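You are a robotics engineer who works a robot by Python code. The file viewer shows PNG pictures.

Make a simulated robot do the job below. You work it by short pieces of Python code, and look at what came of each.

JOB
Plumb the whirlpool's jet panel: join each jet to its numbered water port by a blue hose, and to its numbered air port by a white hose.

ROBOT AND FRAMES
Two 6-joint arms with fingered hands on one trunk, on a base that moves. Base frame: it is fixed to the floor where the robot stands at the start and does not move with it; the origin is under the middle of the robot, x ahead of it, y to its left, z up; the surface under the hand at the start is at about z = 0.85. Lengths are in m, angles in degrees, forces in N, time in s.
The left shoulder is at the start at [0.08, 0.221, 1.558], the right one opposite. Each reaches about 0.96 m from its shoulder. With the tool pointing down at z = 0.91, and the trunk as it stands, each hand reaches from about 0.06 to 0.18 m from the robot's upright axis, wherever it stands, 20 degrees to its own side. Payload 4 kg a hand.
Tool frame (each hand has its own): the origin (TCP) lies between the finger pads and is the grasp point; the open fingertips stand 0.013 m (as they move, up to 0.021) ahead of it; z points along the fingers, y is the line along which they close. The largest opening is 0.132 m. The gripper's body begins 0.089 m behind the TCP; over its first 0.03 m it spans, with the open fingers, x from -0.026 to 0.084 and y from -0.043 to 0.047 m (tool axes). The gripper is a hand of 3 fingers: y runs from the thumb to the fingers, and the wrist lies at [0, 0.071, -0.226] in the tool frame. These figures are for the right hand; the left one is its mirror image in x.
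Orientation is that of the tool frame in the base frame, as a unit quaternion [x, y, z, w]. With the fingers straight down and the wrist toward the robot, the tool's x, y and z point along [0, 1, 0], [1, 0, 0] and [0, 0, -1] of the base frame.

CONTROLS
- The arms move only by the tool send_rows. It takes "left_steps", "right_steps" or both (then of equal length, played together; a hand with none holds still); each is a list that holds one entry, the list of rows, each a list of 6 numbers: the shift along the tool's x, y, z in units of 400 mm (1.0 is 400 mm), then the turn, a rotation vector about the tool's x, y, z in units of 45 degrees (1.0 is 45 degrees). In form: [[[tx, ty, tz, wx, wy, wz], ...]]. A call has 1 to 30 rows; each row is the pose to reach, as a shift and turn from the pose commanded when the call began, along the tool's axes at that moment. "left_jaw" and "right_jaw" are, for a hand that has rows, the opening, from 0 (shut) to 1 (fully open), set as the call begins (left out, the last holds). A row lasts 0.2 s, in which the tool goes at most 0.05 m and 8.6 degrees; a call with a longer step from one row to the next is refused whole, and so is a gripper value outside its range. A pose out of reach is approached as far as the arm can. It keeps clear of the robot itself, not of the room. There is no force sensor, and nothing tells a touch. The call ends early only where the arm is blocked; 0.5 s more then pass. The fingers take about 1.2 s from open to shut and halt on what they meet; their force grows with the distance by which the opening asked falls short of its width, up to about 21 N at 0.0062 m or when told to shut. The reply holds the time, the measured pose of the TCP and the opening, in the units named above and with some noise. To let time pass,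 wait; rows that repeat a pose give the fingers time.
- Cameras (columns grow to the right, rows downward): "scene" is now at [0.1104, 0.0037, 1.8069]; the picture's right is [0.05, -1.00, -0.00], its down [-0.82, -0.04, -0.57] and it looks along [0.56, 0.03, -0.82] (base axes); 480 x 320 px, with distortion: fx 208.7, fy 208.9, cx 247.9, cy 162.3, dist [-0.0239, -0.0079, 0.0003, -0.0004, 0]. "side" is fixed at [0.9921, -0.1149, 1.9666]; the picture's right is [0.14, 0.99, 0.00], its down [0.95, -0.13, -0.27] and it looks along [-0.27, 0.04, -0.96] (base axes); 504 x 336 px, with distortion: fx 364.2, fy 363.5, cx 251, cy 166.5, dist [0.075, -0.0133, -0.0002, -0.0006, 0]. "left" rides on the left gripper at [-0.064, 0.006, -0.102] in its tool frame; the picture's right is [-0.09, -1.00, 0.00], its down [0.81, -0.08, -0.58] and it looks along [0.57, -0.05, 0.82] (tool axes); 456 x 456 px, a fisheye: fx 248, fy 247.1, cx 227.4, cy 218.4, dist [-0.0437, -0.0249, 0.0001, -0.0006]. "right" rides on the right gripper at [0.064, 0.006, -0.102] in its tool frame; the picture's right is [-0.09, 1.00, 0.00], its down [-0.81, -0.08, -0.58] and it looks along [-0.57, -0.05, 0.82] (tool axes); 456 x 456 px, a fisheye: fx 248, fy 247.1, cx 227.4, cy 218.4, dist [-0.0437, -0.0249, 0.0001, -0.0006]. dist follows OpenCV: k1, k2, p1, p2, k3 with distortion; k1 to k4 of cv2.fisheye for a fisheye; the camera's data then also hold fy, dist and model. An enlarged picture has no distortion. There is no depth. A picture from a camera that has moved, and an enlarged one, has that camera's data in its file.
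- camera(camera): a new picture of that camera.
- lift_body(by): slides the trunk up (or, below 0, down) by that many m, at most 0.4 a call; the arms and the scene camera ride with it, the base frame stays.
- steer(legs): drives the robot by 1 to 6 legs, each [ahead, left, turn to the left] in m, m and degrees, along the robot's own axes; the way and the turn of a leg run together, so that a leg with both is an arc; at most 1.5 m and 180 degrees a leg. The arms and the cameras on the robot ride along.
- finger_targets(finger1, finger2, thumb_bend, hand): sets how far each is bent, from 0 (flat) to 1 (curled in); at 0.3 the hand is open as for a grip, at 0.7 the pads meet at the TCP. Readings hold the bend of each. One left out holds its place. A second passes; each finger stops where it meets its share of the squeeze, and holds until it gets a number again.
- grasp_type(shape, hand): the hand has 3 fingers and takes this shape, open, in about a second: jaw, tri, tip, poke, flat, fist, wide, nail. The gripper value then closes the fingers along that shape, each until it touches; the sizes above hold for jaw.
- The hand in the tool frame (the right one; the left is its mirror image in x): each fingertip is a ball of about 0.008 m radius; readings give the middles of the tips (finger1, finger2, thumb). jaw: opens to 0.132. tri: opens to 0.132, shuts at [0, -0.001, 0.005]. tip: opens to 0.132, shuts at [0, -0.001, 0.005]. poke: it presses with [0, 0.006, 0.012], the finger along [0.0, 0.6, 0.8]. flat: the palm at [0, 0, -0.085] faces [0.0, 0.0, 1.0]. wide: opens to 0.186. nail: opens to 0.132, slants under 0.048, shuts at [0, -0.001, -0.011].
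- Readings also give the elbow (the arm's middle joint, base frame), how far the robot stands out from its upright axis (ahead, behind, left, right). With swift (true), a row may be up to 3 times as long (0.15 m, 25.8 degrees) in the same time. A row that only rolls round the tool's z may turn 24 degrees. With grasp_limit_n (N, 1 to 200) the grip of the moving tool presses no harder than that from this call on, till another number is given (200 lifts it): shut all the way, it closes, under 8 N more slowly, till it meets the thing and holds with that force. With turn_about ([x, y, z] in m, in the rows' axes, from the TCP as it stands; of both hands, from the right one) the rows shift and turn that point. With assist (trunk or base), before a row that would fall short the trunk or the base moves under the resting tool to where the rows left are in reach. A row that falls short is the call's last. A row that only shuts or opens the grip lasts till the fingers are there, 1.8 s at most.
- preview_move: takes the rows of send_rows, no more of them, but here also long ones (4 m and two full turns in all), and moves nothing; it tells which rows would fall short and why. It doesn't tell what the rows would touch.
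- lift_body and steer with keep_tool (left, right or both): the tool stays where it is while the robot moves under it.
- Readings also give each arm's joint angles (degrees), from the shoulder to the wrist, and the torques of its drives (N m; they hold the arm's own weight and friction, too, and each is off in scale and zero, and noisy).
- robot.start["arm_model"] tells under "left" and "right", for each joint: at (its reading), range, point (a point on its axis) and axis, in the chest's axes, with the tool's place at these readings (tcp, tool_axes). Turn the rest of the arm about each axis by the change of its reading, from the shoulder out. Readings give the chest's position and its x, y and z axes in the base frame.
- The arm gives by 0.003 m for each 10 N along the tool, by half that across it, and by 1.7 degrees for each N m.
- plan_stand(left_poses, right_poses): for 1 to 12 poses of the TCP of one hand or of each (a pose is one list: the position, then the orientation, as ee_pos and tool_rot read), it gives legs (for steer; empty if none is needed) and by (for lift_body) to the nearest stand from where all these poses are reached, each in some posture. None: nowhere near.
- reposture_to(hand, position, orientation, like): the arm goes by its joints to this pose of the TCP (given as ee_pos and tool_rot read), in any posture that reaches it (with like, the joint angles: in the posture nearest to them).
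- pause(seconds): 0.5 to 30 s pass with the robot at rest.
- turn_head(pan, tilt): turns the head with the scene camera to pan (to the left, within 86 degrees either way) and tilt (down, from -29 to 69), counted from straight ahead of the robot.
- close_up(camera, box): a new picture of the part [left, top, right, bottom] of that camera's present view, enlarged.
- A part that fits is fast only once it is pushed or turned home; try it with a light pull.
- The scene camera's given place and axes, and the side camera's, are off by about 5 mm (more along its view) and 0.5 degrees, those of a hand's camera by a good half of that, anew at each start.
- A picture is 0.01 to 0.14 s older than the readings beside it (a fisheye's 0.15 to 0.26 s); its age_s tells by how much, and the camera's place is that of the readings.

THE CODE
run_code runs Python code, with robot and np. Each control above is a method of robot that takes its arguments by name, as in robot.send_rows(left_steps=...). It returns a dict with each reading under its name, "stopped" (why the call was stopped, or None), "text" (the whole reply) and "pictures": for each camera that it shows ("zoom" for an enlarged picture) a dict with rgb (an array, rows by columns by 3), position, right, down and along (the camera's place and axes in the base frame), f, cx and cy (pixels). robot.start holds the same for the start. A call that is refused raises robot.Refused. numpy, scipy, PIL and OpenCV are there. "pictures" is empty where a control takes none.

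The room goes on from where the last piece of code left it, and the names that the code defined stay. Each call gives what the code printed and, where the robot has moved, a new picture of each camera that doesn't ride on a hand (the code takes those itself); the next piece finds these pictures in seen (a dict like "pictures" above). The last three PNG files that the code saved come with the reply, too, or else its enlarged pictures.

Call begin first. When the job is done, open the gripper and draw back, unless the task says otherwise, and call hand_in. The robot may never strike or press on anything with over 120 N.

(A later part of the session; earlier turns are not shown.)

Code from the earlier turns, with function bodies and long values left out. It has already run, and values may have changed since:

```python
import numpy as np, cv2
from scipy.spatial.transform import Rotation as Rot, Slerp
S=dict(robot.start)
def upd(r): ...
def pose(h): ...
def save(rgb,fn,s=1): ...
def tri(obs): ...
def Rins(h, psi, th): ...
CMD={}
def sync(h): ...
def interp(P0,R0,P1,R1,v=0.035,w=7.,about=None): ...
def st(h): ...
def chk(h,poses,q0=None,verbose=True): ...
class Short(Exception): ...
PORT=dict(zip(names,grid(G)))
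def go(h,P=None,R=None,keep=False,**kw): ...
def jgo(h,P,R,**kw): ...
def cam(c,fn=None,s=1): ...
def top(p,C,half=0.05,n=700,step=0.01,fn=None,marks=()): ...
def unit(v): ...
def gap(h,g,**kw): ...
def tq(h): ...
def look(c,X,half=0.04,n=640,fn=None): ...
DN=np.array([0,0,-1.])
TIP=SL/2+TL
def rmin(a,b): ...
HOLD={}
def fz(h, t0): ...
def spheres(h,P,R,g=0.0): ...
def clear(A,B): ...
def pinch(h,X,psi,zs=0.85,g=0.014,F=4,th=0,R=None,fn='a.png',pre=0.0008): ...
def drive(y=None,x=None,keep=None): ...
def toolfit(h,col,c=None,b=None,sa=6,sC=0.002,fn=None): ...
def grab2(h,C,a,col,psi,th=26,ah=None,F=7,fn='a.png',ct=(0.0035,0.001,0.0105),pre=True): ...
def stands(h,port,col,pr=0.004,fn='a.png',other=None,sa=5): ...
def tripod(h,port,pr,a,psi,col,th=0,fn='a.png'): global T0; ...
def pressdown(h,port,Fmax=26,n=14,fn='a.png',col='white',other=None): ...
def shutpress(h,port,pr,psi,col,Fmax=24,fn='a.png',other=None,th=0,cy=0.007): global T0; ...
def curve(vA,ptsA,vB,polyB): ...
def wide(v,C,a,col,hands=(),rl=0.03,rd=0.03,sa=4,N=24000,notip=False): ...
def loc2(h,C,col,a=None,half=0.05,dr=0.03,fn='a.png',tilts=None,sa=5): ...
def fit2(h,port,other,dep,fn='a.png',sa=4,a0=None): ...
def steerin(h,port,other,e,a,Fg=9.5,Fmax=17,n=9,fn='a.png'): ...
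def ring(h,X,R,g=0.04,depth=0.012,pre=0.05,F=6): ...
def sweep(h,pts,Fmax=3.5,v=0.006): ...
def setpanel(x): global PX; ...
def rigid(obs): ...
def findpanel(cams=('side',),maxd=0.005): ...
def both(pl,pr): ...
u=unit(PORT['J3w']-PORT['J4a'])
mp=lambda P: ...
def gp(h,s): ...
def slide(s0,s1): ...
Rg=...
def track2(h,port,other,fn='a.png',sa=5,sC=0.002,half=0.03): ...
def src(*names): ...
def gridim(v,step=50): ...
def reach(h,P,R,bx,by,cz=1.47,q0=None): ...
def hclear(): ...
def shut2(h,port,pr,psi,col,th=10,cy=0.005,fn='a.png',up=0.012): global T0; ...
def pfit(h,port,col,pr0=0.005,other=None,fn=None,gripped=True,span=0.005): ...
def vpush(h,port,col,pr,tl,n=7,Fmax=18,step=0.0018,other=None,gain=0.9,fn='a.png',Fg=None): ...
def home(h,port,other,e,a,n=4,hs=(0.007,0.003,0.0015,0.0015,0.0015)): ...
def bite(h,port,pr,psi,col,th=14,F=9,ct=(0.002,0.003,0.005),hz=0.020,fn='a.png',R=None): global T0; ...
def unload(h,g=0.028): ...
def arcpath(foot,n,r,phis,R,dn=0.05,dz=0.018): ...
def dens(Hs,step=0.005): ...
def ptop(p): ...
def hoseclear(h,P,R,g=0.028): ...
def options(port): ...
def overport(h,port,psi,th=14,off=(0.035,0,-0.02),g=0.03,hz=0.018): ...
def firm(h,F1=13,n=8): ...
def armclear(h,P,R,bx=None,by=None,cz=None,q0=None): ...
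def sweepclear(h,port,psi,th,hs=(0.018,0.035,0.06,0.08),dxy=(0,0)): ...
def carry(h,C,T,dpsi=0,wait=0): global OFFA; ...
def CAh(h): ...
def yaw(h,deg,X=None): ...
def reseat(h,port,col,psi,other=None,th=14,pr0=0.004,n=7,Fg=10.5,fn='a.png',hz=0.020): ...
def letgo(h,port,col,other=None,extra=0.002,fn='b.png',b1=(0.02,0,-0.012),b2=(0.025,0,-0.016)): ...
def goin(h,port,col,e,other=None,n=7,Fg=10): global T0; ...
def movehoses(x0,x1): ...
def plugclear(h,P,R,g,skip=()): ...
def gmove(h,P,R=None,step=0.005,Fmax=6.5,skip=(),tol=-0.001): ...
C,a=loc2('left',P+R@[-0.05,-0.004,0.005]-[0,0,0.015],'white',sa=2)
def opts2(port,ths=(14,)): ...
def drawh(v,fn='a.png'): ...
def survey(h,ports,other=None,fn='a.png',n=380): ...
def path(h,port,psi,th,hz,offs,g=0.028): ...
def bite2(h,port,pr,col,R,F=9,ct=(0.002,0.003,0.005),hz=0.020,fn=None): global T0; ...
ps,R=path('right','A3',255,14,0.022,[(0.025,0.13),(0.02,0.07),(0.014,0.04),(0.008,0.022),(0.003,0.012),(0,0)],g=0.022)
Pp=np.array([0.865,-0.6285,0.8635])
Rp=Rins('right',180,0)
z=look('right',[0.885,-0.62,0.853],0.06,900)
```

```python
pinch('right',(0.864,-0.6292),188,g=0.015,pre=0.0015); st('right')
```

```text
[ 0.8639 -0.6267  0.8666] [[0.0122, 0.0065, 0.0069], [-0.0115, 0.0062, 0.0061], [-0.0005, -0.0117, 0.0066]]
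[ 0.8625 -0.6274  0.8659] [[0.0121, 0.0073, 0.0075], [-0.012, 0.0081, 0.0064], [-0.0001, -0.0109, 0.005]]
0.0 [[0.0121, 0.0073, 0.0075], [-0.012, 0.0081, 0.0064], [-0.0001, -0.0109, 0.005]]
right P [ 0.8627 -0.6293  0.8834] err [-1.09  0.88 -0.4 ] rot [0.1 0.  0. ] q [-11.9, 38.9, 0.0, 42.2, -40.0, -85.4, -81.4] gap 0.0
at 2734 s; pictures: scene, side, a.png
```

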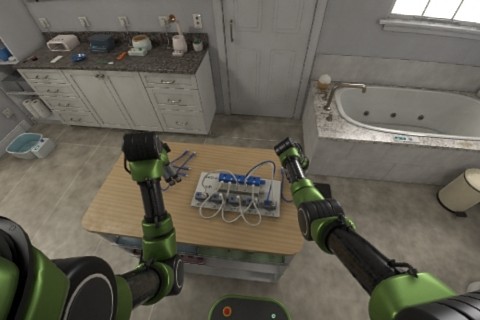

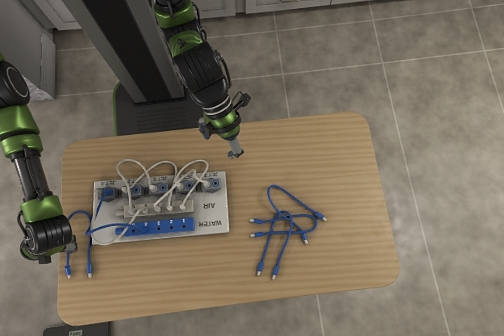

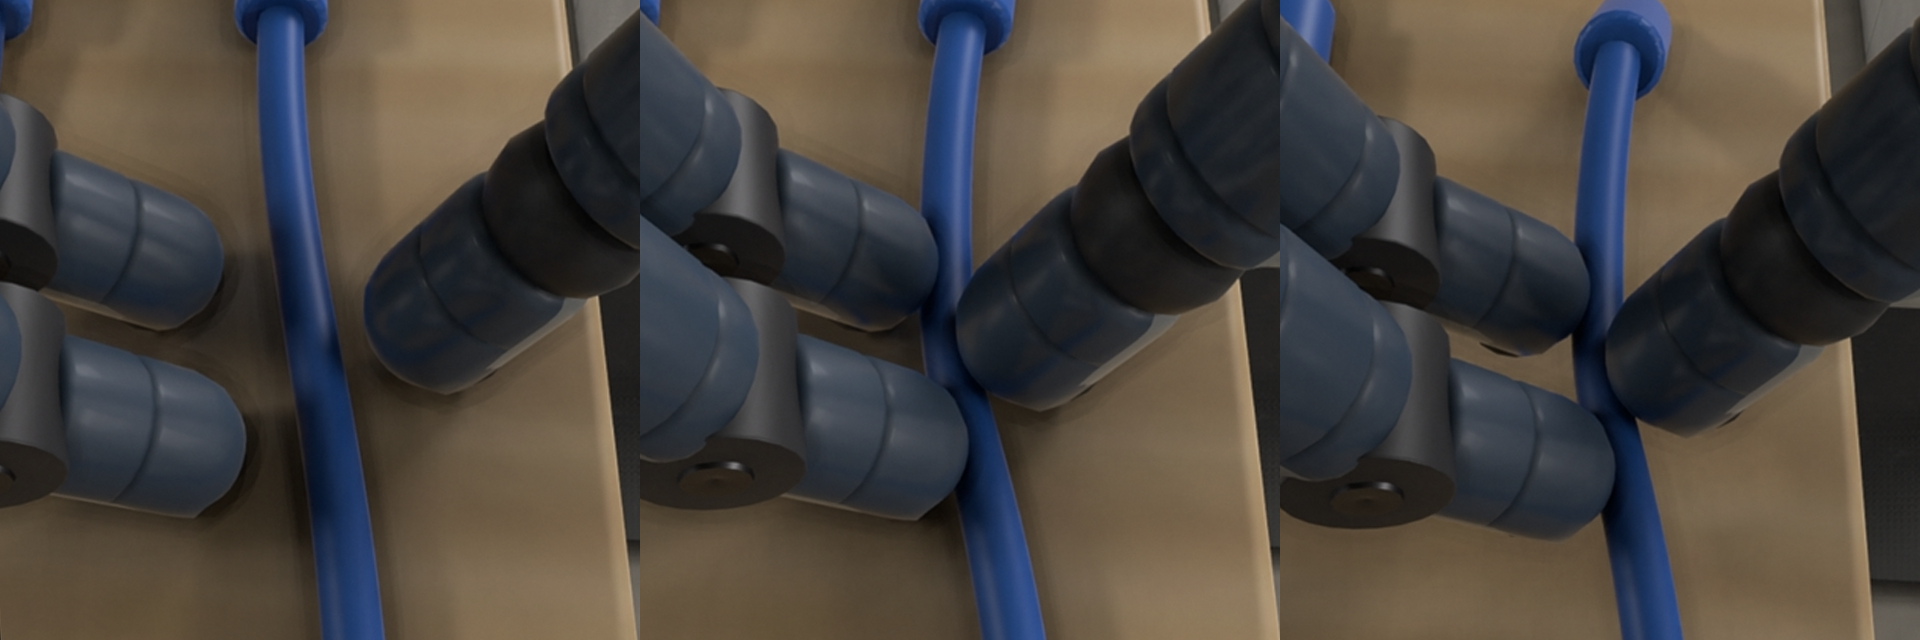

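```python
go('right',[0.885,-0.615,0.95],Rins('right',190,5),v=0.012,w=3)
go('right',[0.91,-0.59,1.05],Rins('right',200,17),v=0.012,w=3); print(S['right_fingertips'])
go('right',[0.915,-0.565,1.19],Rins('right',215,32),v=0.012,w=3); print(S['right_fingertips']); st('right')
upd(robot.pause(seconds=1.5))
X=np.array([0.92,-0.55,1.05]); V1=look('side',X,0.17,800); V3=look('scene',X,0.17,800); save(np.hstack([gridim(V1),gridim(V3)]),'a.png'); save(cv2.resize(cam('right')['rgb'],(700,700)),'b.png')
```

```text
[[0.0121, 0.0073, 0.0075], [-0.012, 0.0081, 0.0064], [-0.0001, -0.0109, 0.005]]
[[0.0121, 0.0073, 0.0075], [-0.012, 0.0081, 0.0064], [-0.0001, -0.0109, 0.005]]
right P [ 0.9149 -0.5621  1.1925] err [-0.1  2.9  2.5] rot [ 0.  -0.1 -0.3] q [-12.1, 34.2, 0.0, 98.5, -25.9, -88.8, -110.8] gap 0.0
at 2743 s; pictures: scene, side, a.png, b.png
```

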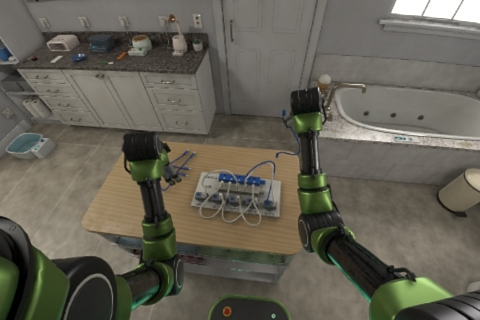

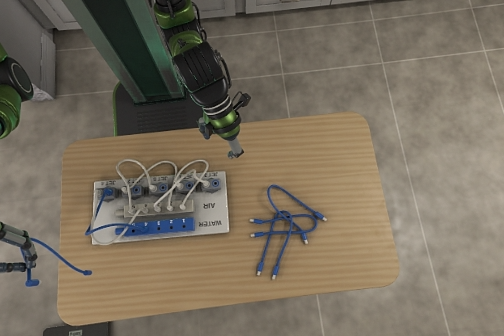

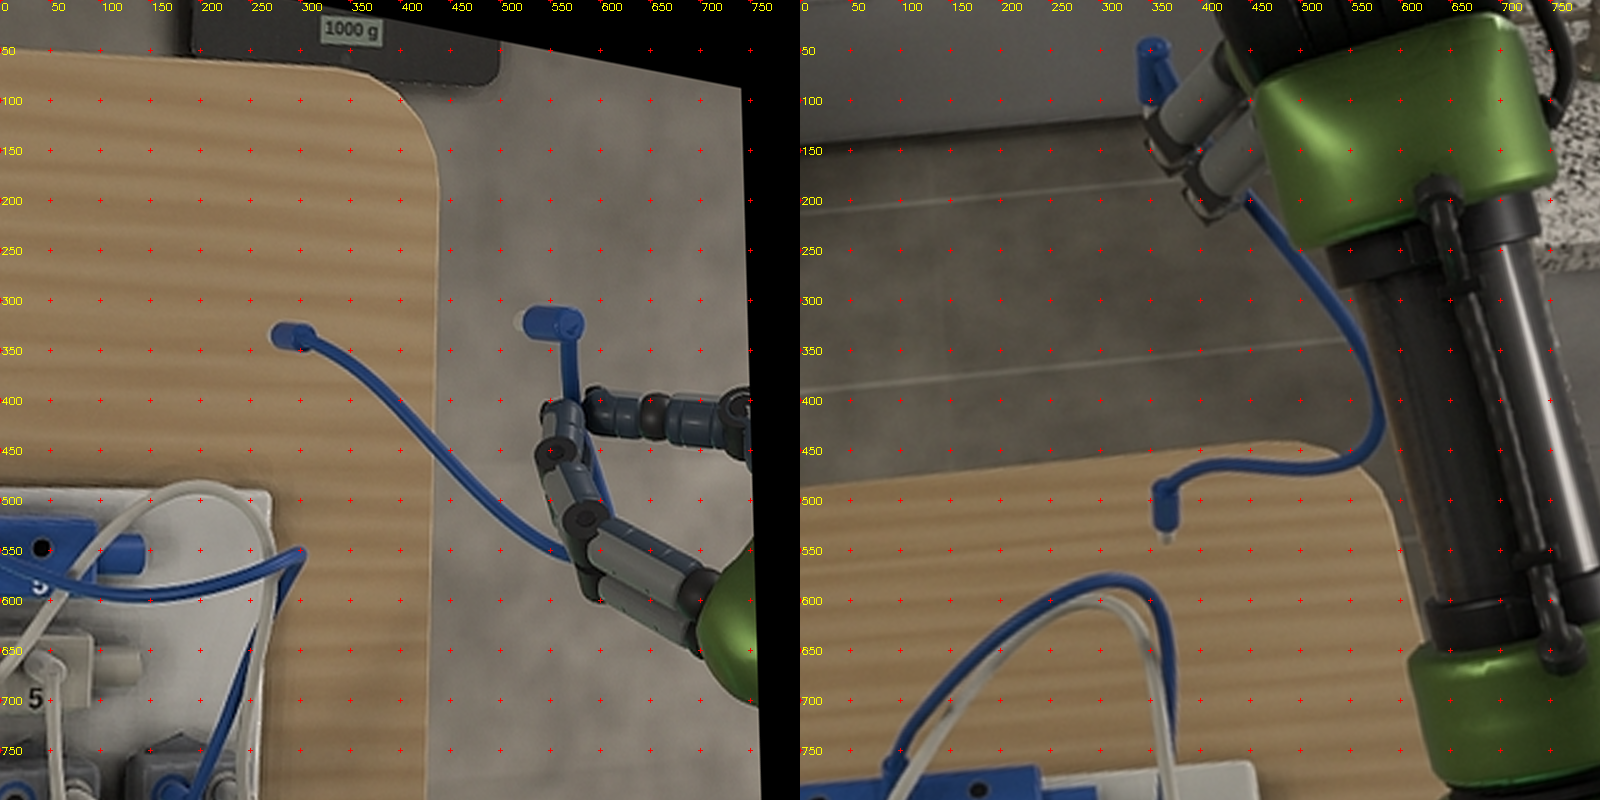

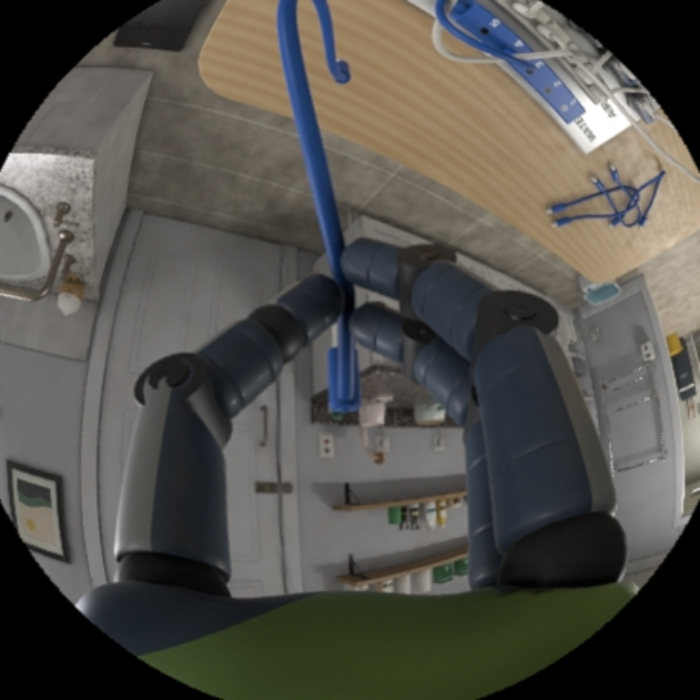

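```python
CA,res=tri([(V1,(290,336)),(V3,(366,507))]); print(CA,res); OFFA=CA-pose('right')[0]; print(OFFA)
print(tri([(V1,(555,325)),(V3,(353,72))]))
gap('left',0.034,grasp_limit_n=10)
go('left',[0.78,-0.06,1.03],Rins('left',125,8),v=0.05)
for psi,th in ((180,8),(230,8),(280,5),(330,0),(20,5),(50,15)):
    go('left',[0.80,-0.06,1.0],Rins('left',psi,th),v=0.05,w=12); 
st('left')
```

```text
[ 0.9431 -0.5386  0.9554] [0.0008 0.0008]
[ 0.0281  0.0235 -0.237 ]
(array([ 0.9568, -0.5394,  1.1996]), array([0.0023, 0.0023]))
Traceback (most recent call last):
  File "code17", line 5, in go
    return _go(h,P,R,**kw)
  File "code10", line 8, in go
    if not play(h,ps,jaw,**kw): raise Short('short')
           ~~~~^^^^^^^^^^^^^^^
  File "code9", line 17, in play
    r=rows(h,torows(P0,R0,ch),jaw=jaw,**kw); CMD[h]=ch[-1]
  File "code4", line 4, in rows
    r=robot.send_rows(**a,**kw); upd(r)
Refused: row 1 steps farther than a row can; nothing moved
at 2747 s; pictures: scene, side
```

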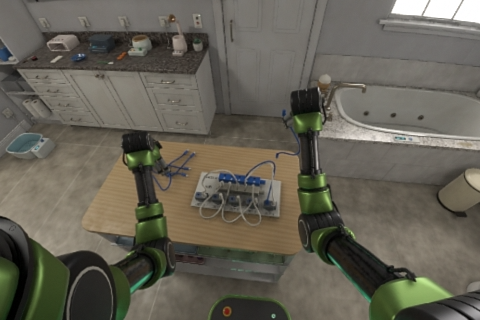

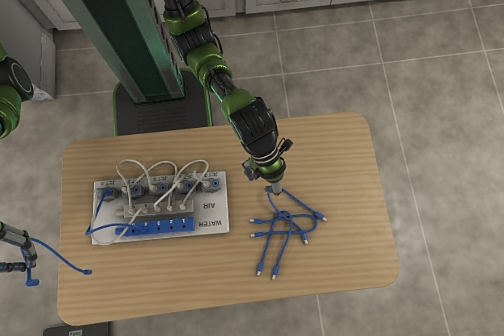

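```python
for psi,th in ((180,8),(230,8),(280,5),(330,0),(20,5),(50,15)):
    go('left',[0.80,-0.05,1.0],Rins('left',psi,th),v=0.04,w=8); print(S['left_joint angles'])
st('left')
carry('right',CAh('right'),[0.925,-0.445,0.985],12,2); st('right')
C=CAh('right'); Rg=Rins('left',52,25); u=np.array([np.cos(np.radians(52)),np.sin(np.radians(52)),0])
Pa=C+u*0.06+[0,0,0.01]; print(armclear('left',Pa,Rg,q0=S['left_joint angles']))
look('side',[0.86,-0.40,0.98],0.2,900,'b.png')
```

```text
[13.6, 22.8, 0.0, 88.1, -37.1, -91.9, -108.0]
Traceback (most recent call last):
  File "code382", line 2, in <module>
    go('left',[0.80,-0.05,1.0],Rins('left',psi,th),v=0.04,w=8); print(S['left_joint angles'])
    ~~^^^^^^^^^^^^^^^^^^^^^^^^^^^^^^^^^^^^^^^^^^^^^^^^^^^^^^^^
  File "code17", line 5, in go
    return _go(h,P,R,**kw)
  File "code10", line 7, in go
    if not ok: raise Short('model says unreachable %s'%q.round())
               ^^^^^^^^^^^^^^^^^^^^^^^^^^^^^^^^^^^^^^^^^^^^^^^^^^
Short: model says unreachable [  12.   32.    0.   73.  -42. -115.  -71.]
at 2749 s; pictures: scene, side
```

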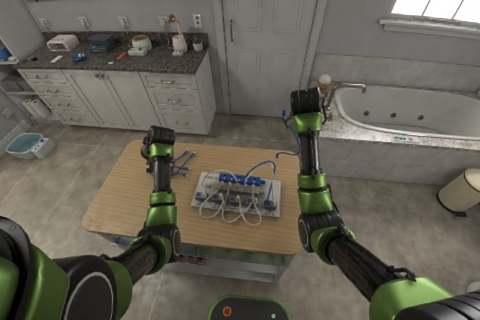

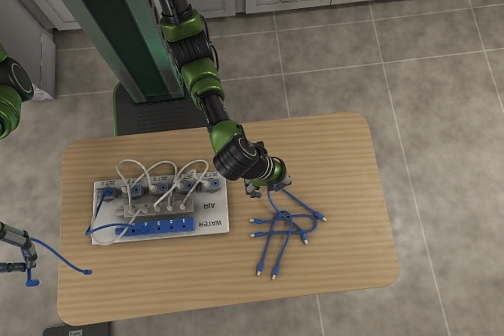

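```python
def jsafe(h,P,R,q0=None,zmin=0.92,cmin=10):
    ps=jgo(h,P,R,q0=q0,dry=True); o='left' if h=='right' else 'right'; g=S[h+'_finger_gap']
    cs=[hoseclear(h,p,r,g) for p,r in ps]; m={k:min(c[k] for c in cs) for k in cs[0]}; B=spheres(o,*pose(o),S[o+'_finger_gap']); co=min(clear(spheres(h,p,r,g),B) for p,r in ps)
    print('jsafe',m,round(co,3)); assert min(m.values())>=cmin and co>0.02
    jgo(h,P,R,q0=q0,zmin=zmin); st(h)
jsafe('left',[0.84,-0.08,1.04],Rins('left',45,15),q0=[15,35,0,60,30,-70,120])
carry('right',CAh('right'),[0.925,-0.445,0.985],12,2); st('right')
C=CAh('right'); Rg=Rins('left',52,25); u=np.array([np.cos(np.radians(52)),np.sin(np.radians(52)),0])
Pa=C+u*0.06+[0,0,0.01]; print(armclear('left',Pa,Rg,q0=S['left_joint angles']))
look('side',[0.86,-0.40,0.98],0.2,900,'b.png')
```

```text
jgo [ 24.  42.   0.  62.  43. -97. 125.] n 42 low 0.961 box [ 0.8117 -0.08    0.9987] [0.9356 0.0042 1.0427]
jsafe {'B4': 300, 'W3': 131, 'W4': 288, 'L5': 293, 'L2': 233, 'L1': 188, 'plug': 150} 0.365
left P [ 0.8388 -0.0829  1.0389] err [-1.2 -2.9 -1.1] rot [-0.  -0.2  0.1] q [24.0, 40.2, 0.0, 64.9, 42.8, -98.2, 125.4] gap 0.0343
right P [ 0.9016 -0.4767  1.2197] err [-0.8074 -2.8253 -2.275 ] rot [-0.1  0.2  0.5] q [-18.3, 37.8, 0.0, 97.8, -21.6, -89.7, -115.9] gap 0.0
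(array([ -4.,  61.,   0.,  17.,  44., -59., 139.]), np.float64(0.0308), 15, {'B4': 229, 'W3': 154, 'W4': 252, 'L5': 305, 'L2': 270, 'L1': 265}, array([ 0.61, -0.26,  1.32]))
at 2765 s; pictures: scene, side, b.png
```

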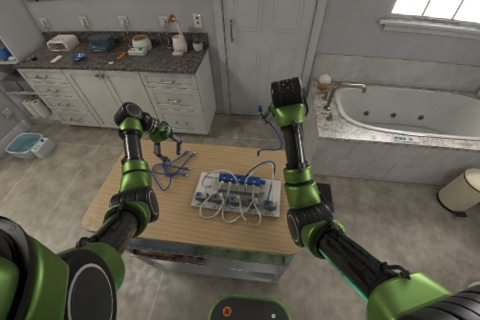

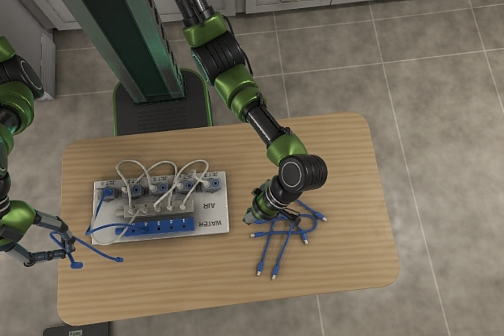

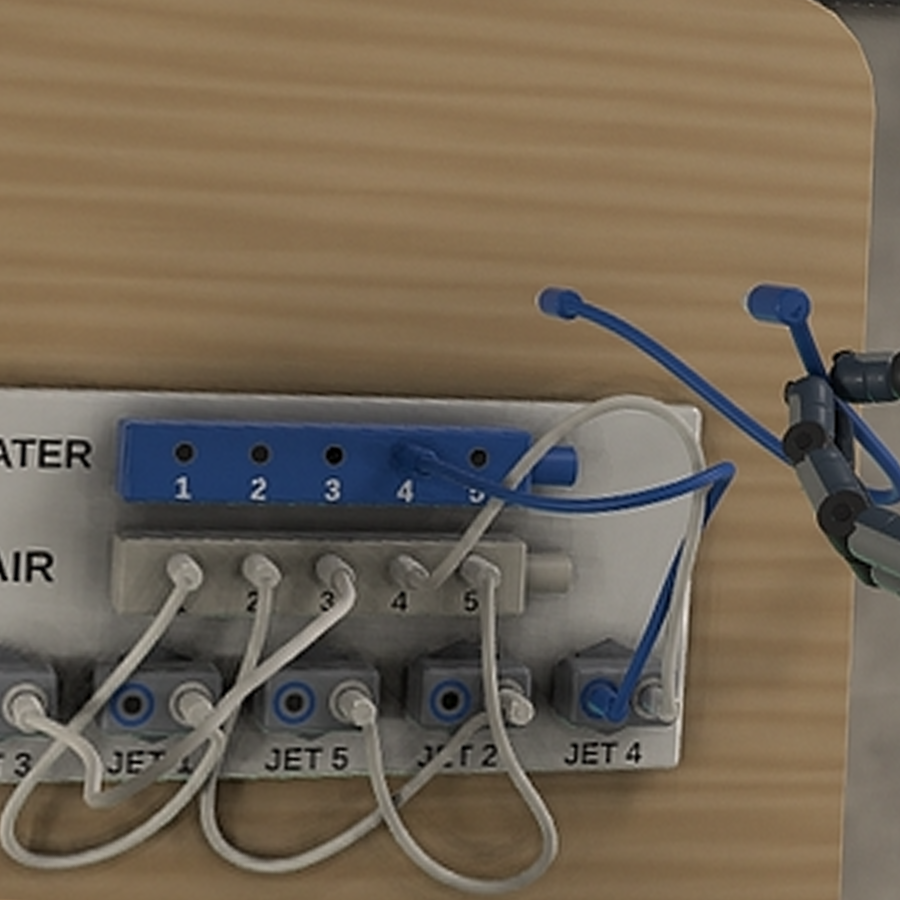

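```python
r=upd(robot.lift_body(by=-0.04,keep_tool='both')); print(r['stopped'],S['chest position']); sync('left'); sync('right')
T=np.array([0.905,-0.415,0.995]); Rg=Rins('left',55,25); u=np.array([np.cos(np.radians(55)),np.sin(np.radians(55)),0])
for P in (T+u*0.05+[0,0,0.012],T+u*0.028,T+[0,0,0.01]): print(armclear('left',P,Rg,q0=S['left_joint angles']),hoseclear('left',P,Rg,0.034))
carry('right',CAh('right'),T,0,2); st('right')
```

```text
None [0.19, -0.4569, 1.4287]
(array([ -1.,  53.,   0.,  40.,  41., -71., 150.]), np.float64(0.0), 22, {'B4': 238, 'W3': 119, 'W4': 253, 'L5': 291, 'L2': 258, 'L1': 251}, array([ 0.59, -0.25,  1.23])) {'B4': 85, 'W3': 93, 'W4': 87, 'L5': 147, 'L2': 129, 'L1': 134, 'plug': 99}
(array([ -3.,  50.,   0.,  44.,  40., -71., 152.]), np.float64(0.0), 20, {'B4': 216, 'W3': 103, 'W4': 233, 'L5': 271, 'L2': 240, 'L1': 235}, array([ 0.57, -0.25,  1.21])) {'B4': 61, 'W3': 80, 'W4': 62, 'L5': 124, 'L2': 114, 'L1': 126, 'plug': 79}
(array([ -5.,  46.,   0.,  53.,  39., -73., 157.]), np.float64(0.0), 15, {'B4': 205, 'W3': 100, 'W4': 225, 'L5': 260, 'L2': 237, 'L1': 232}, array([ 0.56, -0.26,  1.2 ])) {'B4': 39, 'W3': 78, 'W4': 45, 'L5': 112, 'L2': 117, 'L1': 133, 'plug': 77}
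right P [ 0.8831 -0.4439  1.2305] err [ 0.6926 -0.0253 -1.475 ] rot [0. 0. 0.] q [-22.4, 42.0, 0.0, 100.2, -24.6, -96.9, -116.1] gap 0.0
at 2769 s; pictures: scene, side
```

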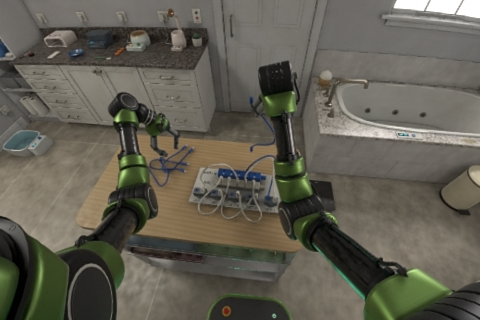

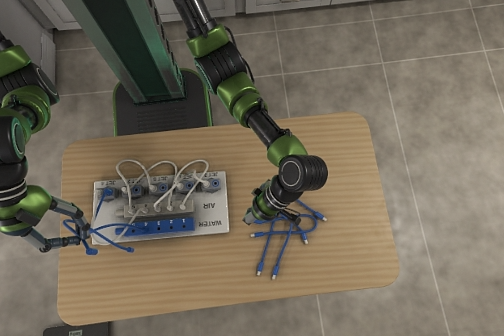

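```python
go('left',[0.90,-0.20,1.03],Rins('left',50,20),v=0.04)
C=CAh('right'); go('left',C+u*0.05+[0,0,0.012],Rg,v=0.03); st('left'); print(hclear()); upd(robot.pause(seconds=0.8))
C,a=loc2('left',C,'blue')
```

```text
left P [ 0.9327 -0.3753  1.0044] err [-0.7714 -2.2323 -1.325 ] rot [0.1 0.2 0.1] q [-1.5, 51.6, 0.0, 42.3, 40.9, -72.0, 150.6] gap 0.0343
0.1125
found 31.2 32.0 [ 0.9034 -0.4157  0.9979] [ 0.008  0.01  -1.   ] [(111, 0.01)]
at 2774 s; pictures: scene, side, a.png
```

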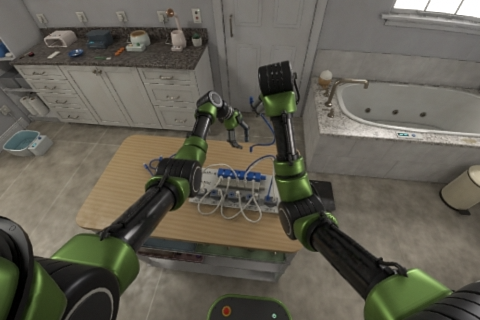

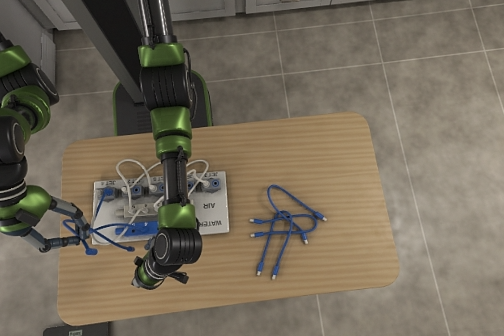

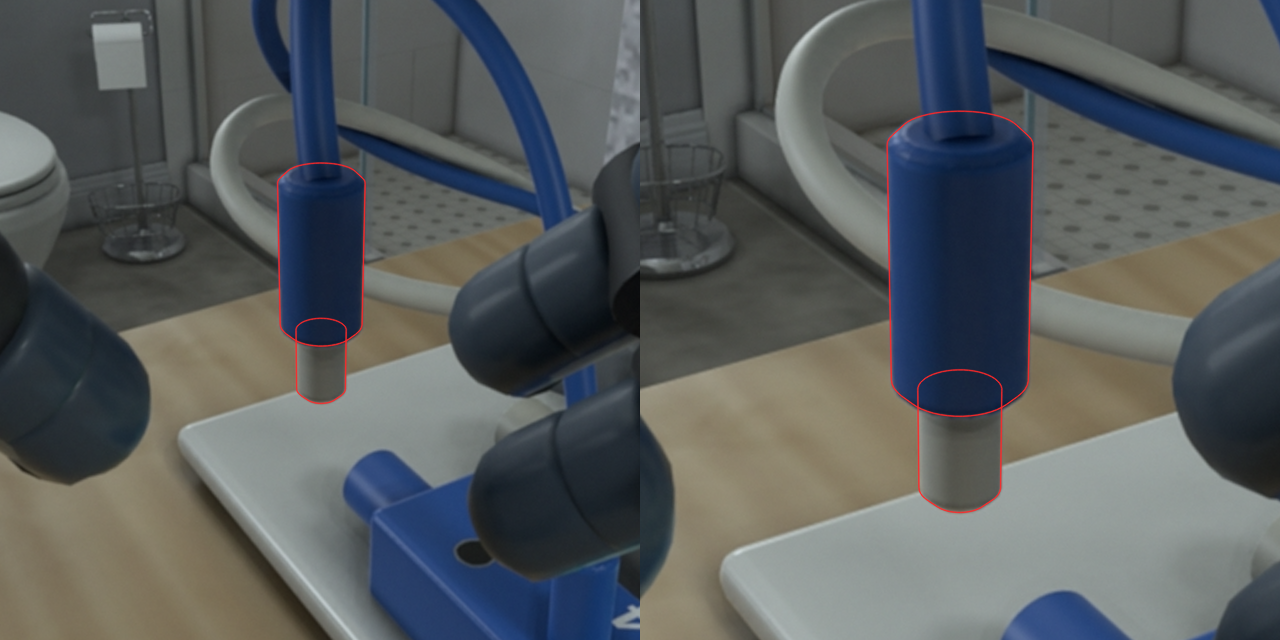

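```python
grab2('left',C,DN,'blue',55,th=25,F=7,ct=(0.005,0.001,0.010)); st('left')
```

```text
clear 0.066
found 33.7 32.7 [ 0.9038 -0.4162  0.997 ] [ 0.007  0.022 -1.   ] [(110, 0.02)]
grip err [0.  2.2 0.8] [-0.48 -0.    0.88] 29.1 [(103, 0.07)]
grip err [1.5 2.8 0.3] [-0.49  0.    0.87] 28.0 [(106, 0.08)]
grip err [-0.4 -2.3  1. ] [-0.49 -0.    0.87] 22.1 [(102, 0.07)]
[[-12.6, 13.2, 5.7], [12.3, 2.3, 3.4], [-0.1, -9.5, 3.1]]
  hold [-5.9  1.5  9.9] [-0.37 -0.27  0.89] 11.8 [(62, 0.09)] [13.4 14.6 13.2]
left P [ 0.9013 -0.4176  1.0068] err [0. 0. 0.] rot [0. 0. 0.] q [-5.4, 44.5, 0.0, 56.0, 38.3, -74.6, 158.1] gap 0.0028
at 2781 s; pictures: scene, side, a.png
```

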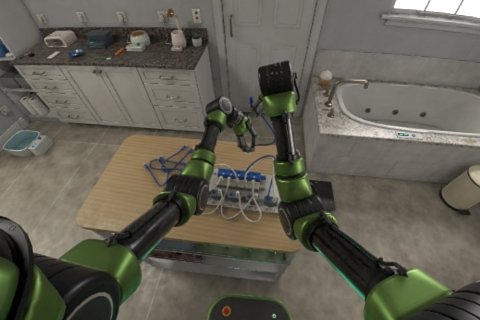

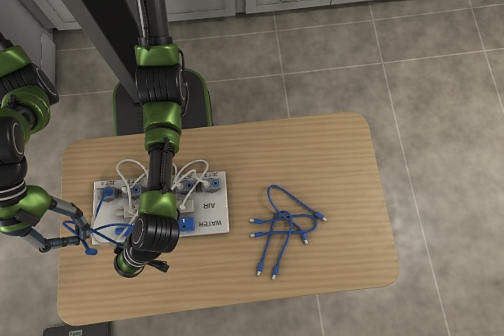

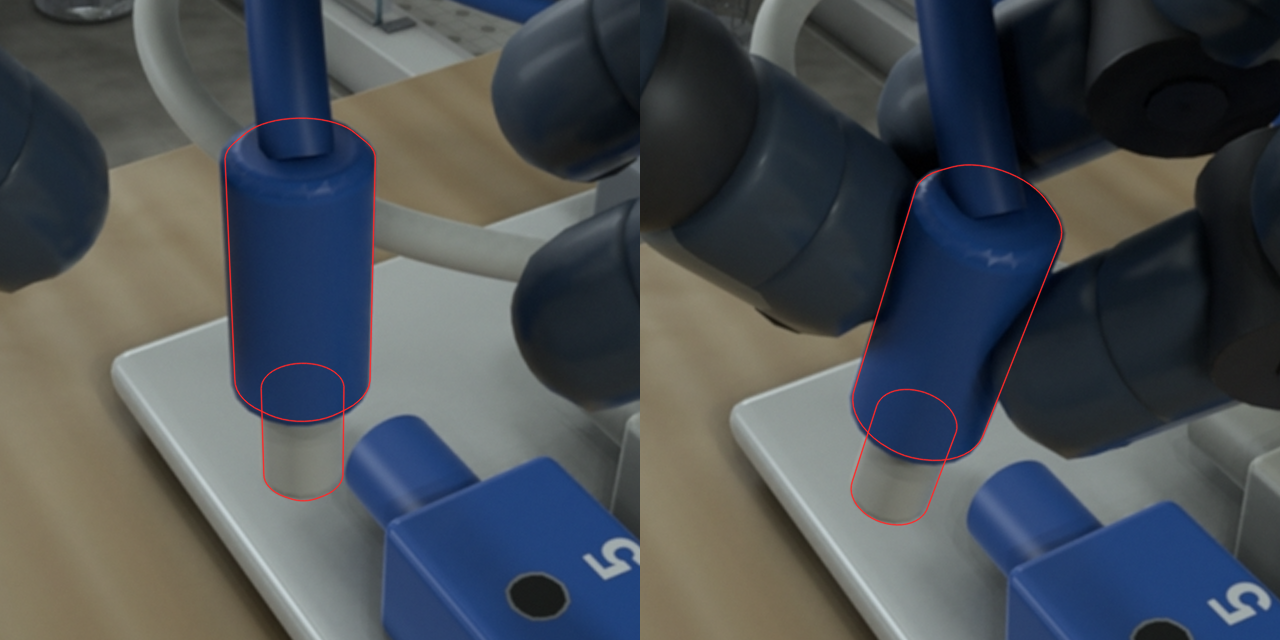

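```python
def inspose2(h,X,dpsi=0):
    P,R=CMD[h]; c,b,col=HOLD[h]; R2=Rot.from_euler('z',dpsi,degrees=True).as_matrix()@rmin(R@b,DN)@R; return np.array(X)-R2@(c+b*TIP),R2
for dp in (-40,-30,-20,-10,0,8,16):
    row=[]
    for X in (PORT['W5']+[0.02,0.01,0.008],PORT['W5']+[0,0,0.008],PORT['W5']+[0,0,-0.012]):
        P,R=inspose2('left',X,dp); row.append({k:v for k,v in hoseclear('left',P,R,0.004).items() if v<10})
    print(dp,row,{k:v for k,v in hoseclear('left',P,R,0.022).items() if v<10},armclear('left',P,R,q0=S['left_joint angles'])[:3],armclear('left',P,R,q0=S['left_joint angles'])[3]['W3'])
```

```text
-40 [{'B4': -3, 'W4': 6}, {'B4': -3, 'W4': -11}, {'B4': -6, 'W4': -7, 'plug': 0}] {'B4': -9, 'W4': -6, 'plug': -3} (array([-14.,  65.,   0.,   5.,  32., -74., 121.]), np.float64(0.0193), 3) 129
-30 [{'B4': -4, 'W4': 4}, {'B4': -7, 'W4': -13}, {'B4': -10, 'W4': -6, 'plug': 0}] {'B4': -10, 'W4': -4, 'plug': -3} (array([-13.,  57.,   0.,  20.,  32., -76., 132.]), np.float64(0.0113), 18) 109
-20 [{'B4': -6, 'W4': 1}, {'B4': -10, 'W4': -9}, {'B4': -12, 'W4': -10, 'plug': 1}] {'B4': -6, 'W4': -9, 'plug': -1} (array([-13.,  60.,   0.,  12.,  33., -68., 138.]), np.float64(0.0006), 10) 110
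-10 [{'B4': -9, 'W4': -3}, {'B4': -10, 'W4': -5}, {'B4': -7, 'W4': -13, 'plug': 2}] {'B4': -1, 'W4': -12, 'plug': 3} (array([-12.,  51.,   0.,  32.,  30., -72., 151.]), np.float64(0.0), 21) 88
0 [{'B4': -10, 'W4': -6}, {'B4': -7, 'W4': -2}, {'B4': -3, 'W4': -8, 'plug': 5}] {'B4': -1, 'W4': -8, 'plug': 6} (array([-11.,  46.,   0.,  41.,  27., -71., 162.]), np.float64(0.0), 10) 75
8 [{'B4': -11, 'W4': -9}, {'B4': -4, 'W4': -6}, {'B4': -3, 'W4': -4, 'plug': 8}] {'B4': -1, 'W4': -3} (array([-11.,  42.,   0.,  47.,  25., -70., 171.]), np.float64(0.0), 1) 68
16 [{'B4': -12, 'W4': -12}, {'B4': -2, 'W4': -9}, {'B4': -4, 'W4': -6}] {'B4': -2, 'W4': -8} (array([-11.,  40.,   0.,  52.,  22., -69., 172.]), np.float64(0.0423), 0) 63
at 2781 s; pictures: none, as the robot has not moved
```

```python
def go2(Pl,Rl,Pr,Rr,v=0.01,w=3):
    Rl=CMD['left'][1] if Rl is None else Rl; Rr=CMD['right'][1] if Rr is None else Rr
    a=interp(*CMD['left'],np.array(Pl,float),Rl,v,w); b=interp(*CMD['right'],np.array(Pr,float),Rr,v,w); n=max(len(a),len(b))
    def res(h,P,R):
        P0,R0=CMD[h]; rv=Rot.from_matrix(R0.T@R).as_rotvec(); return [(P0+(np.array(P,float)-P0)*i/n,R0@Rot.from_rotvec(rv*i/n).as_matrix()) for i in range(1,n+1)]
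    a,b=res('left',Pl,Rl),res('right',Pr,Rr)
    for h,ps_ in (('left',a),('right',b)):
        ok,q,mm=chk(h,ps_,verbose=False)
        if not ok: raise Short('model says unreachable %s %s'%(h,q.round()))
    c=min(clear(spheres('left',*x,S['left_finger_gap']),spheres('right',*y,S['right_finger_gap'])) for x,y in zip(a,b)); assert c>0.008,c
    if not both(a,b): raise Short('short')
X0=PORT['W5']+[0.072,-0.012,0.012]
for cz in (1.43,1.40,1.38):
  for dp in (-5,0):
    P,R=inspose2('left',X0,dp); print(cz,dp,armclear('left',P,R,cz=cz,q0=S['left_joint angles'])[:3],armclear('left',*inspose2('left',PORT['W5'],dp),cz=cz,q0=S['left_joint angles'])[:4],{k:v for k,v in hoseclear('left',P,R,0.004).items() if v<15})
P,R=inspose2('left',X0,0); print(P,P+R@[0,0.071,-0.226])
for Pr in ([0.87,-0.50,1.13],[0.86,-0.52,1.12]): print(clear(spheres('left',P,R,0.004),spheres('right',np.array(Pr),CMD['right'][1],0)))
```

```text
1.43 -5 (array([-11.,  57.,   0.,  26.,  28., -67., 156.]), np.float64(0.035), 16) (array([-12.,  47.,   0.,  40.,  28., -74., 158.]), np.float64(0.0), 14, {'B4': 122, 'W3': 87, 'W4': 154, 'L5': 205, 'L2': 194, 'L1': 200}) {}
1.43 0 (array([-11.,  57.,   0.,  26.,  27., -65., 160.]), np.float64(0.0297), 12) (array([-11.,  45.,   0.,  44.,  27., -73., 164.]), np.float64(0.0), 8, {'B4': 122, 'W3': 82, 'W4': 154, 'L5': 204, 'L2': 191, 'L1': 197}) {'W4': 14}
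1.4 -5 (array([-11.,  59.,   0.,  26.,  28., -69., 157.]), np.float64(0.0266), 15) (array([-12.,  46.,   0.,  47.,  28., -79., 161.]), np.float64(0.0), 11, {'B4': 120, 'W3': 75, 'W4': 152, 'L5': 199, 'L2': 186, 'L1': 192}) {}
1.4 0 (array([-11.,  59.,   0.,  26.,  27., -67., 161.]), np.float64(0.0212), 11) (array([-11.,  45.,   0.,  50.,  26., -78., 166.]), np.float64(0.0), 6, {'B4': 121, 'W3': 71, 'W4': 151, 'L5': 198, 'L2': 183, 'L1': 188}) {'W4': 14}
1.38 -5 (array([-11.,  61.,   0.,  26.,  28., -71., 158.]), np.float64(0.0216), 14) (array([-12.,  46.,   0.,  50.,  27., -82., 163.]), np.float64(0.0), 9, {'B4': 118, 'W3': 68, 'W4': 148, 'L5': 195, 'L2': 180, 'L1': 182}) {}
1.38 0 (array([-11.,  60.,   0.,  26.,  27., -69., 162.]), np.float64(0.0162), 10) (array([-11.,  45.,   0.,  53.,  26., -81., 168.]), np.float64(0.0), 4, {'B4': 119, 'W3': 64, 'W4': 148, 'L5': 192, 'L2': 178, 'L1': 178}) {'W4': 14}
[ 0.9192 -0.4545  0.9426] [ 0.9578 -0.3768  1.1631]
0.07506700531507893
0.09574235913110354
at 2781 s; pictures: none, as the robot has not moved
```

```python
drive(-0.515,0.186,keep='both')
c,b,_=HOLD['left']; R=CMD['left'][1]; P=X0-R@(c+b*TIP)
print({k:v for k,v in hoseclear('left',P,R,0.004).items() if v<25},armclear('left',P,R,q0=S['left_joint angles']))
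go2(CMD['left'][0]+[0.012,-0.01,0],None,[0.885,-0.47,1.195],None)
go2(P,R,[0.885,-0.495,1.135],None,v=0.008); upd(robot.pause(seconds=0.5))
toolfit('left','blue')
a=look('side',[0.85,-0.45,0.97],0.13,700)['rgb']; b=look('left',PORT['W5']+[0,0,0.03],0.08,700)['rgb']; save(np.hstack([a,b]),'a.png'); save(np.hstack([look('right',[0.86,-0.45,0.96],0.12,700)['rgb'],look('scene',[0.86,-0.45,1.0],0.15,700)['rgb']]),'b.png')
```

```text
drive None [0.1942, -0.5177, 0.1]
{'W4': 13} (array([ -3.,  48.,   0.,  39.,  43., -66., 147.]), np.float64(0.0), 25, {'B4': 144, 'W3': 77, 'W4': 167, 'L5': 217, 'L2': 192, 'L1': 193}, array([ 0.57, -0.31,  1.2 ]))
  hold [-5.2  4.5 10.6] [-0.33 -0.28  0.9 ] 7.6 [(63, 0.04)] [11.7 15.  16.1]
at 2789 s; pictures: scene, side, a.png, b.png
```

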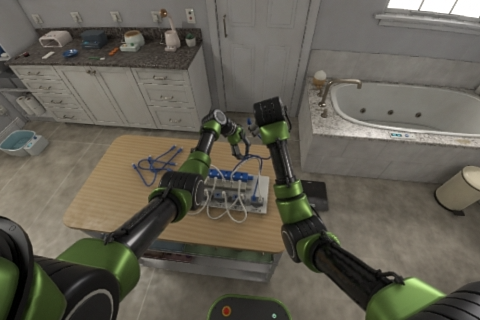

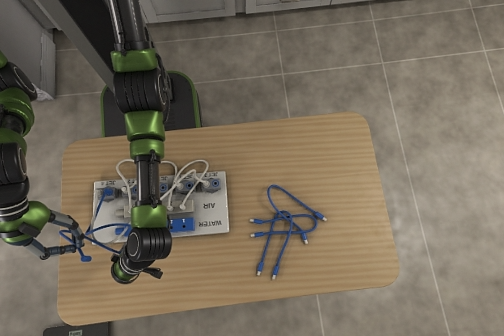

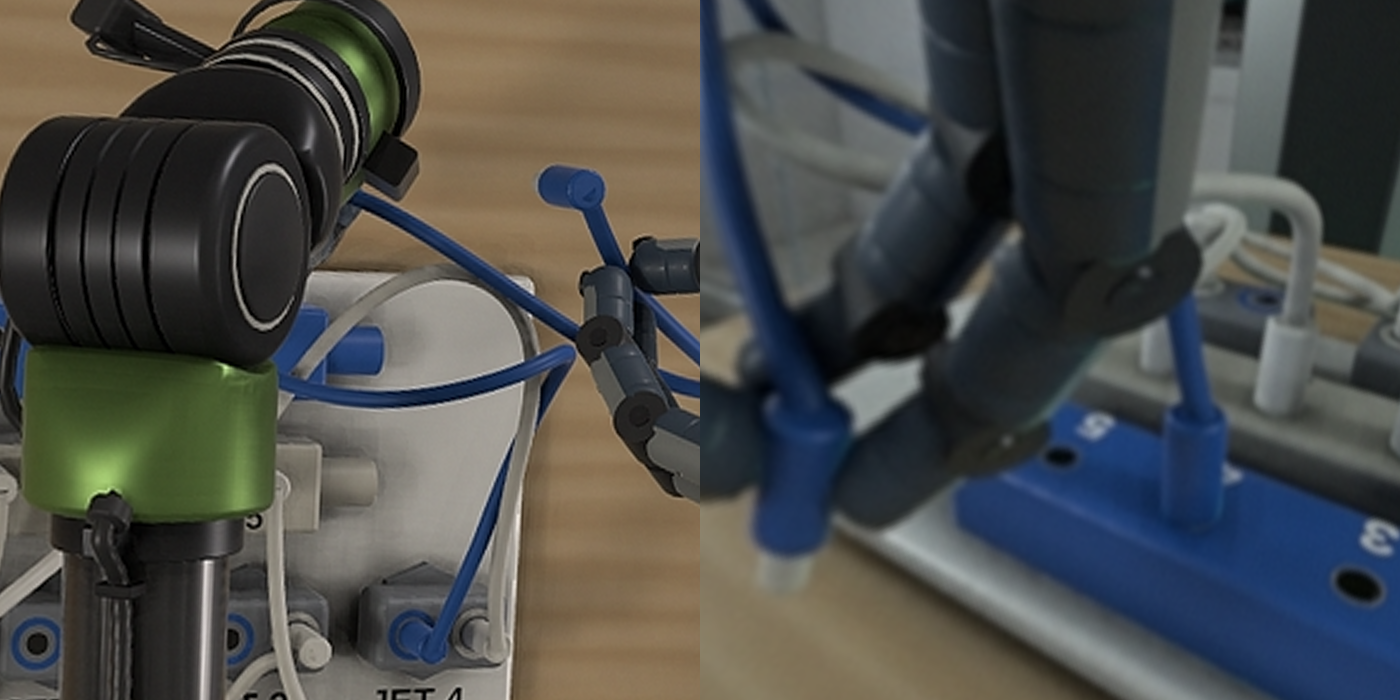

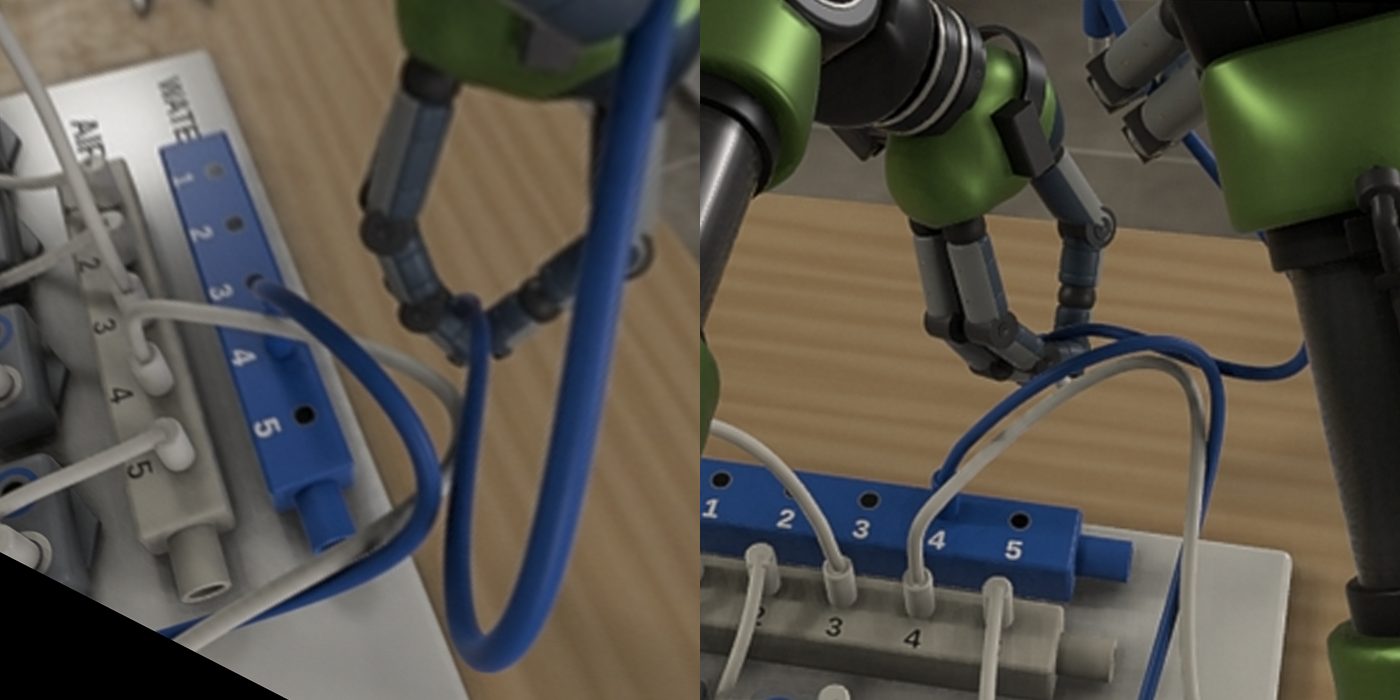

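```python
HOLD['left']=(np.array([-0.0057,0.002,0.010]),unit(np.array([-0.36,-0.27,0.89])),'blue')
P1,R1=inspose2('left',PORT['W5']+[0.04,-0.014,0.014],0); c,b,_=HOLD['left']
Rm=CMD['left'][1]@Rot.from_rotvec(Rot.from_matrix(CMD['left'][1].T@R1).as_rotvec()*0.6).as_matrix(); Pm=PORT['W5']+[0.04,-0.014,0.014]-Rm@(c+b*TIP)
gmove('left',Pm,Rm,step=0.006,Fmax=5); st('left')
def views3(X,fn='a.png',hs=(0.1,0.12)):
    save(np.hstack([look('right',X,hs[0],640)['rgb'],look('scene',X+np.array([0,0,0.02]),hs[1],640)['rgb'],cv2.resize(cam('left')['rgb'],(640,640))]),fn)
views3(np.array([0.85,-0.44,0.95]))
```

```text
left P [ 0.8871 -0.4556  0.945 ] err [ 2.0885 -1.8886  0.1126] rot [ 0.2 -0.1  0.1] q [-5.8, 45.5, 0.0, 45.7, 32.5, -72.8, 156.6] gap 0.0026
at 2793 s; pictures: scene, side, a.png
```

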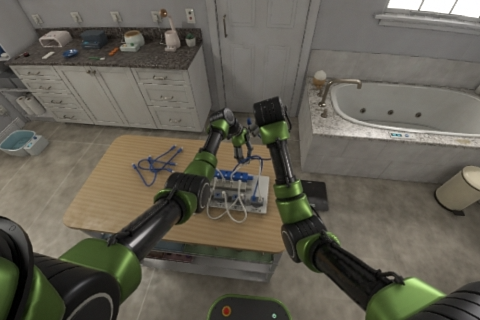

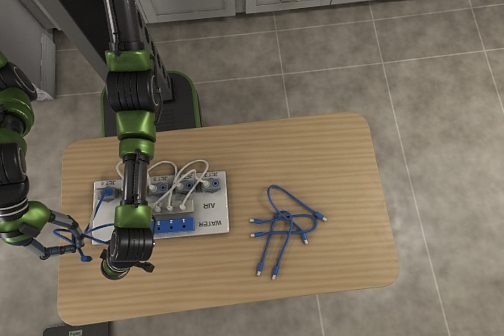

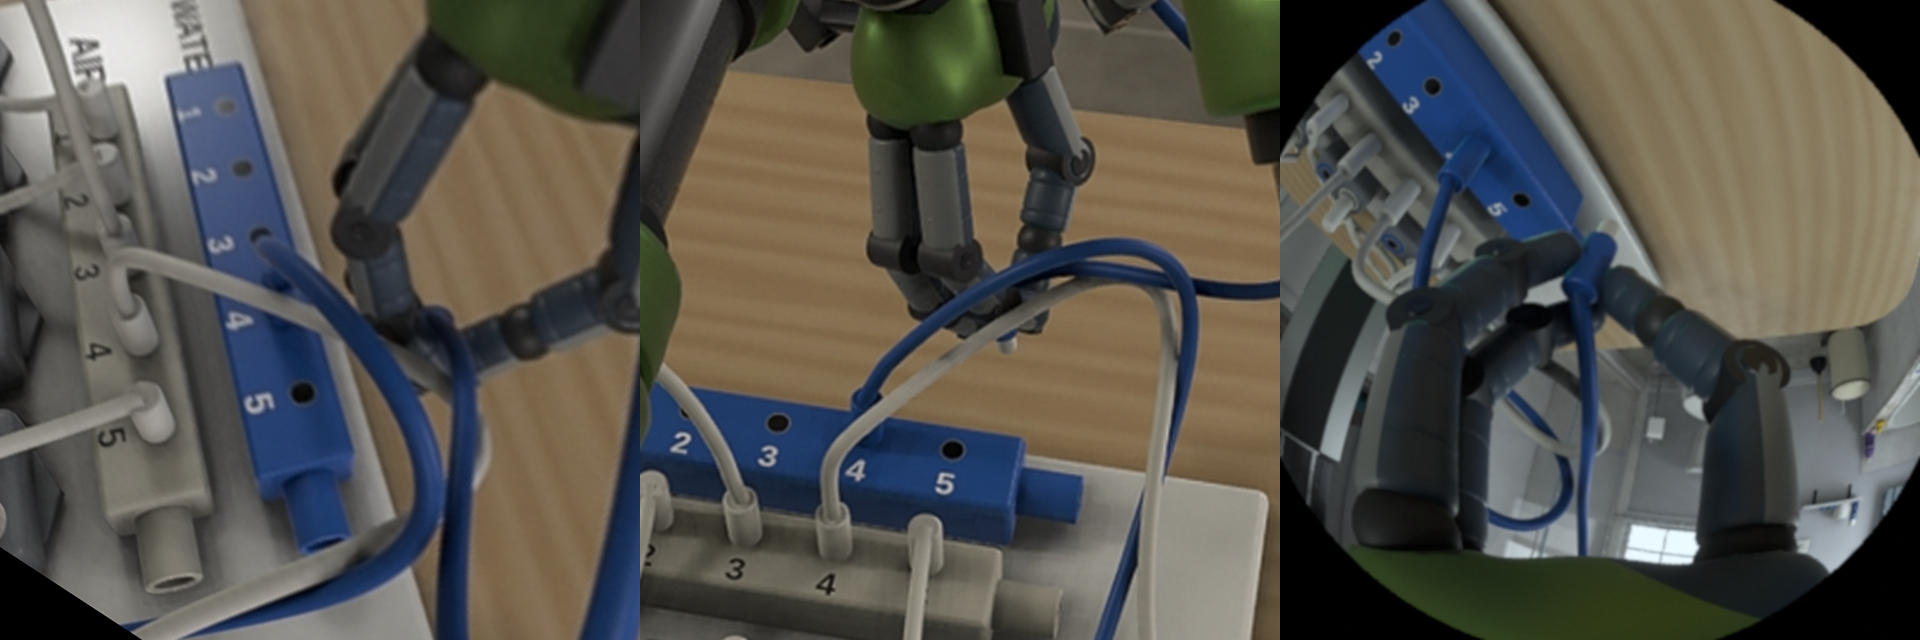

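```python
P1,R1=inspose2('left',PORT['W5']+[0.017,-0.011,0.011],0)
Ta=tq('left'); gmove('left',P1,R1,step=0.005,Fmax=5); st('left'); print(fz('left',Ta))
views3(np.array([0.84,-0.44,0.95]))
```

```text
left P [ 0.8654 -0.4553  0.9424] err [ 0.7002 -1.7114  0.8728] rot [ 0.1 -0.1 -0. ] q [-7.3, 44.6, 0.0, 47.7, 27.3, -77.3, 160.9] gap 0.0026
[0.5 0.1 1. ]
at 2796 s; pictures: scene, side, a.png
```

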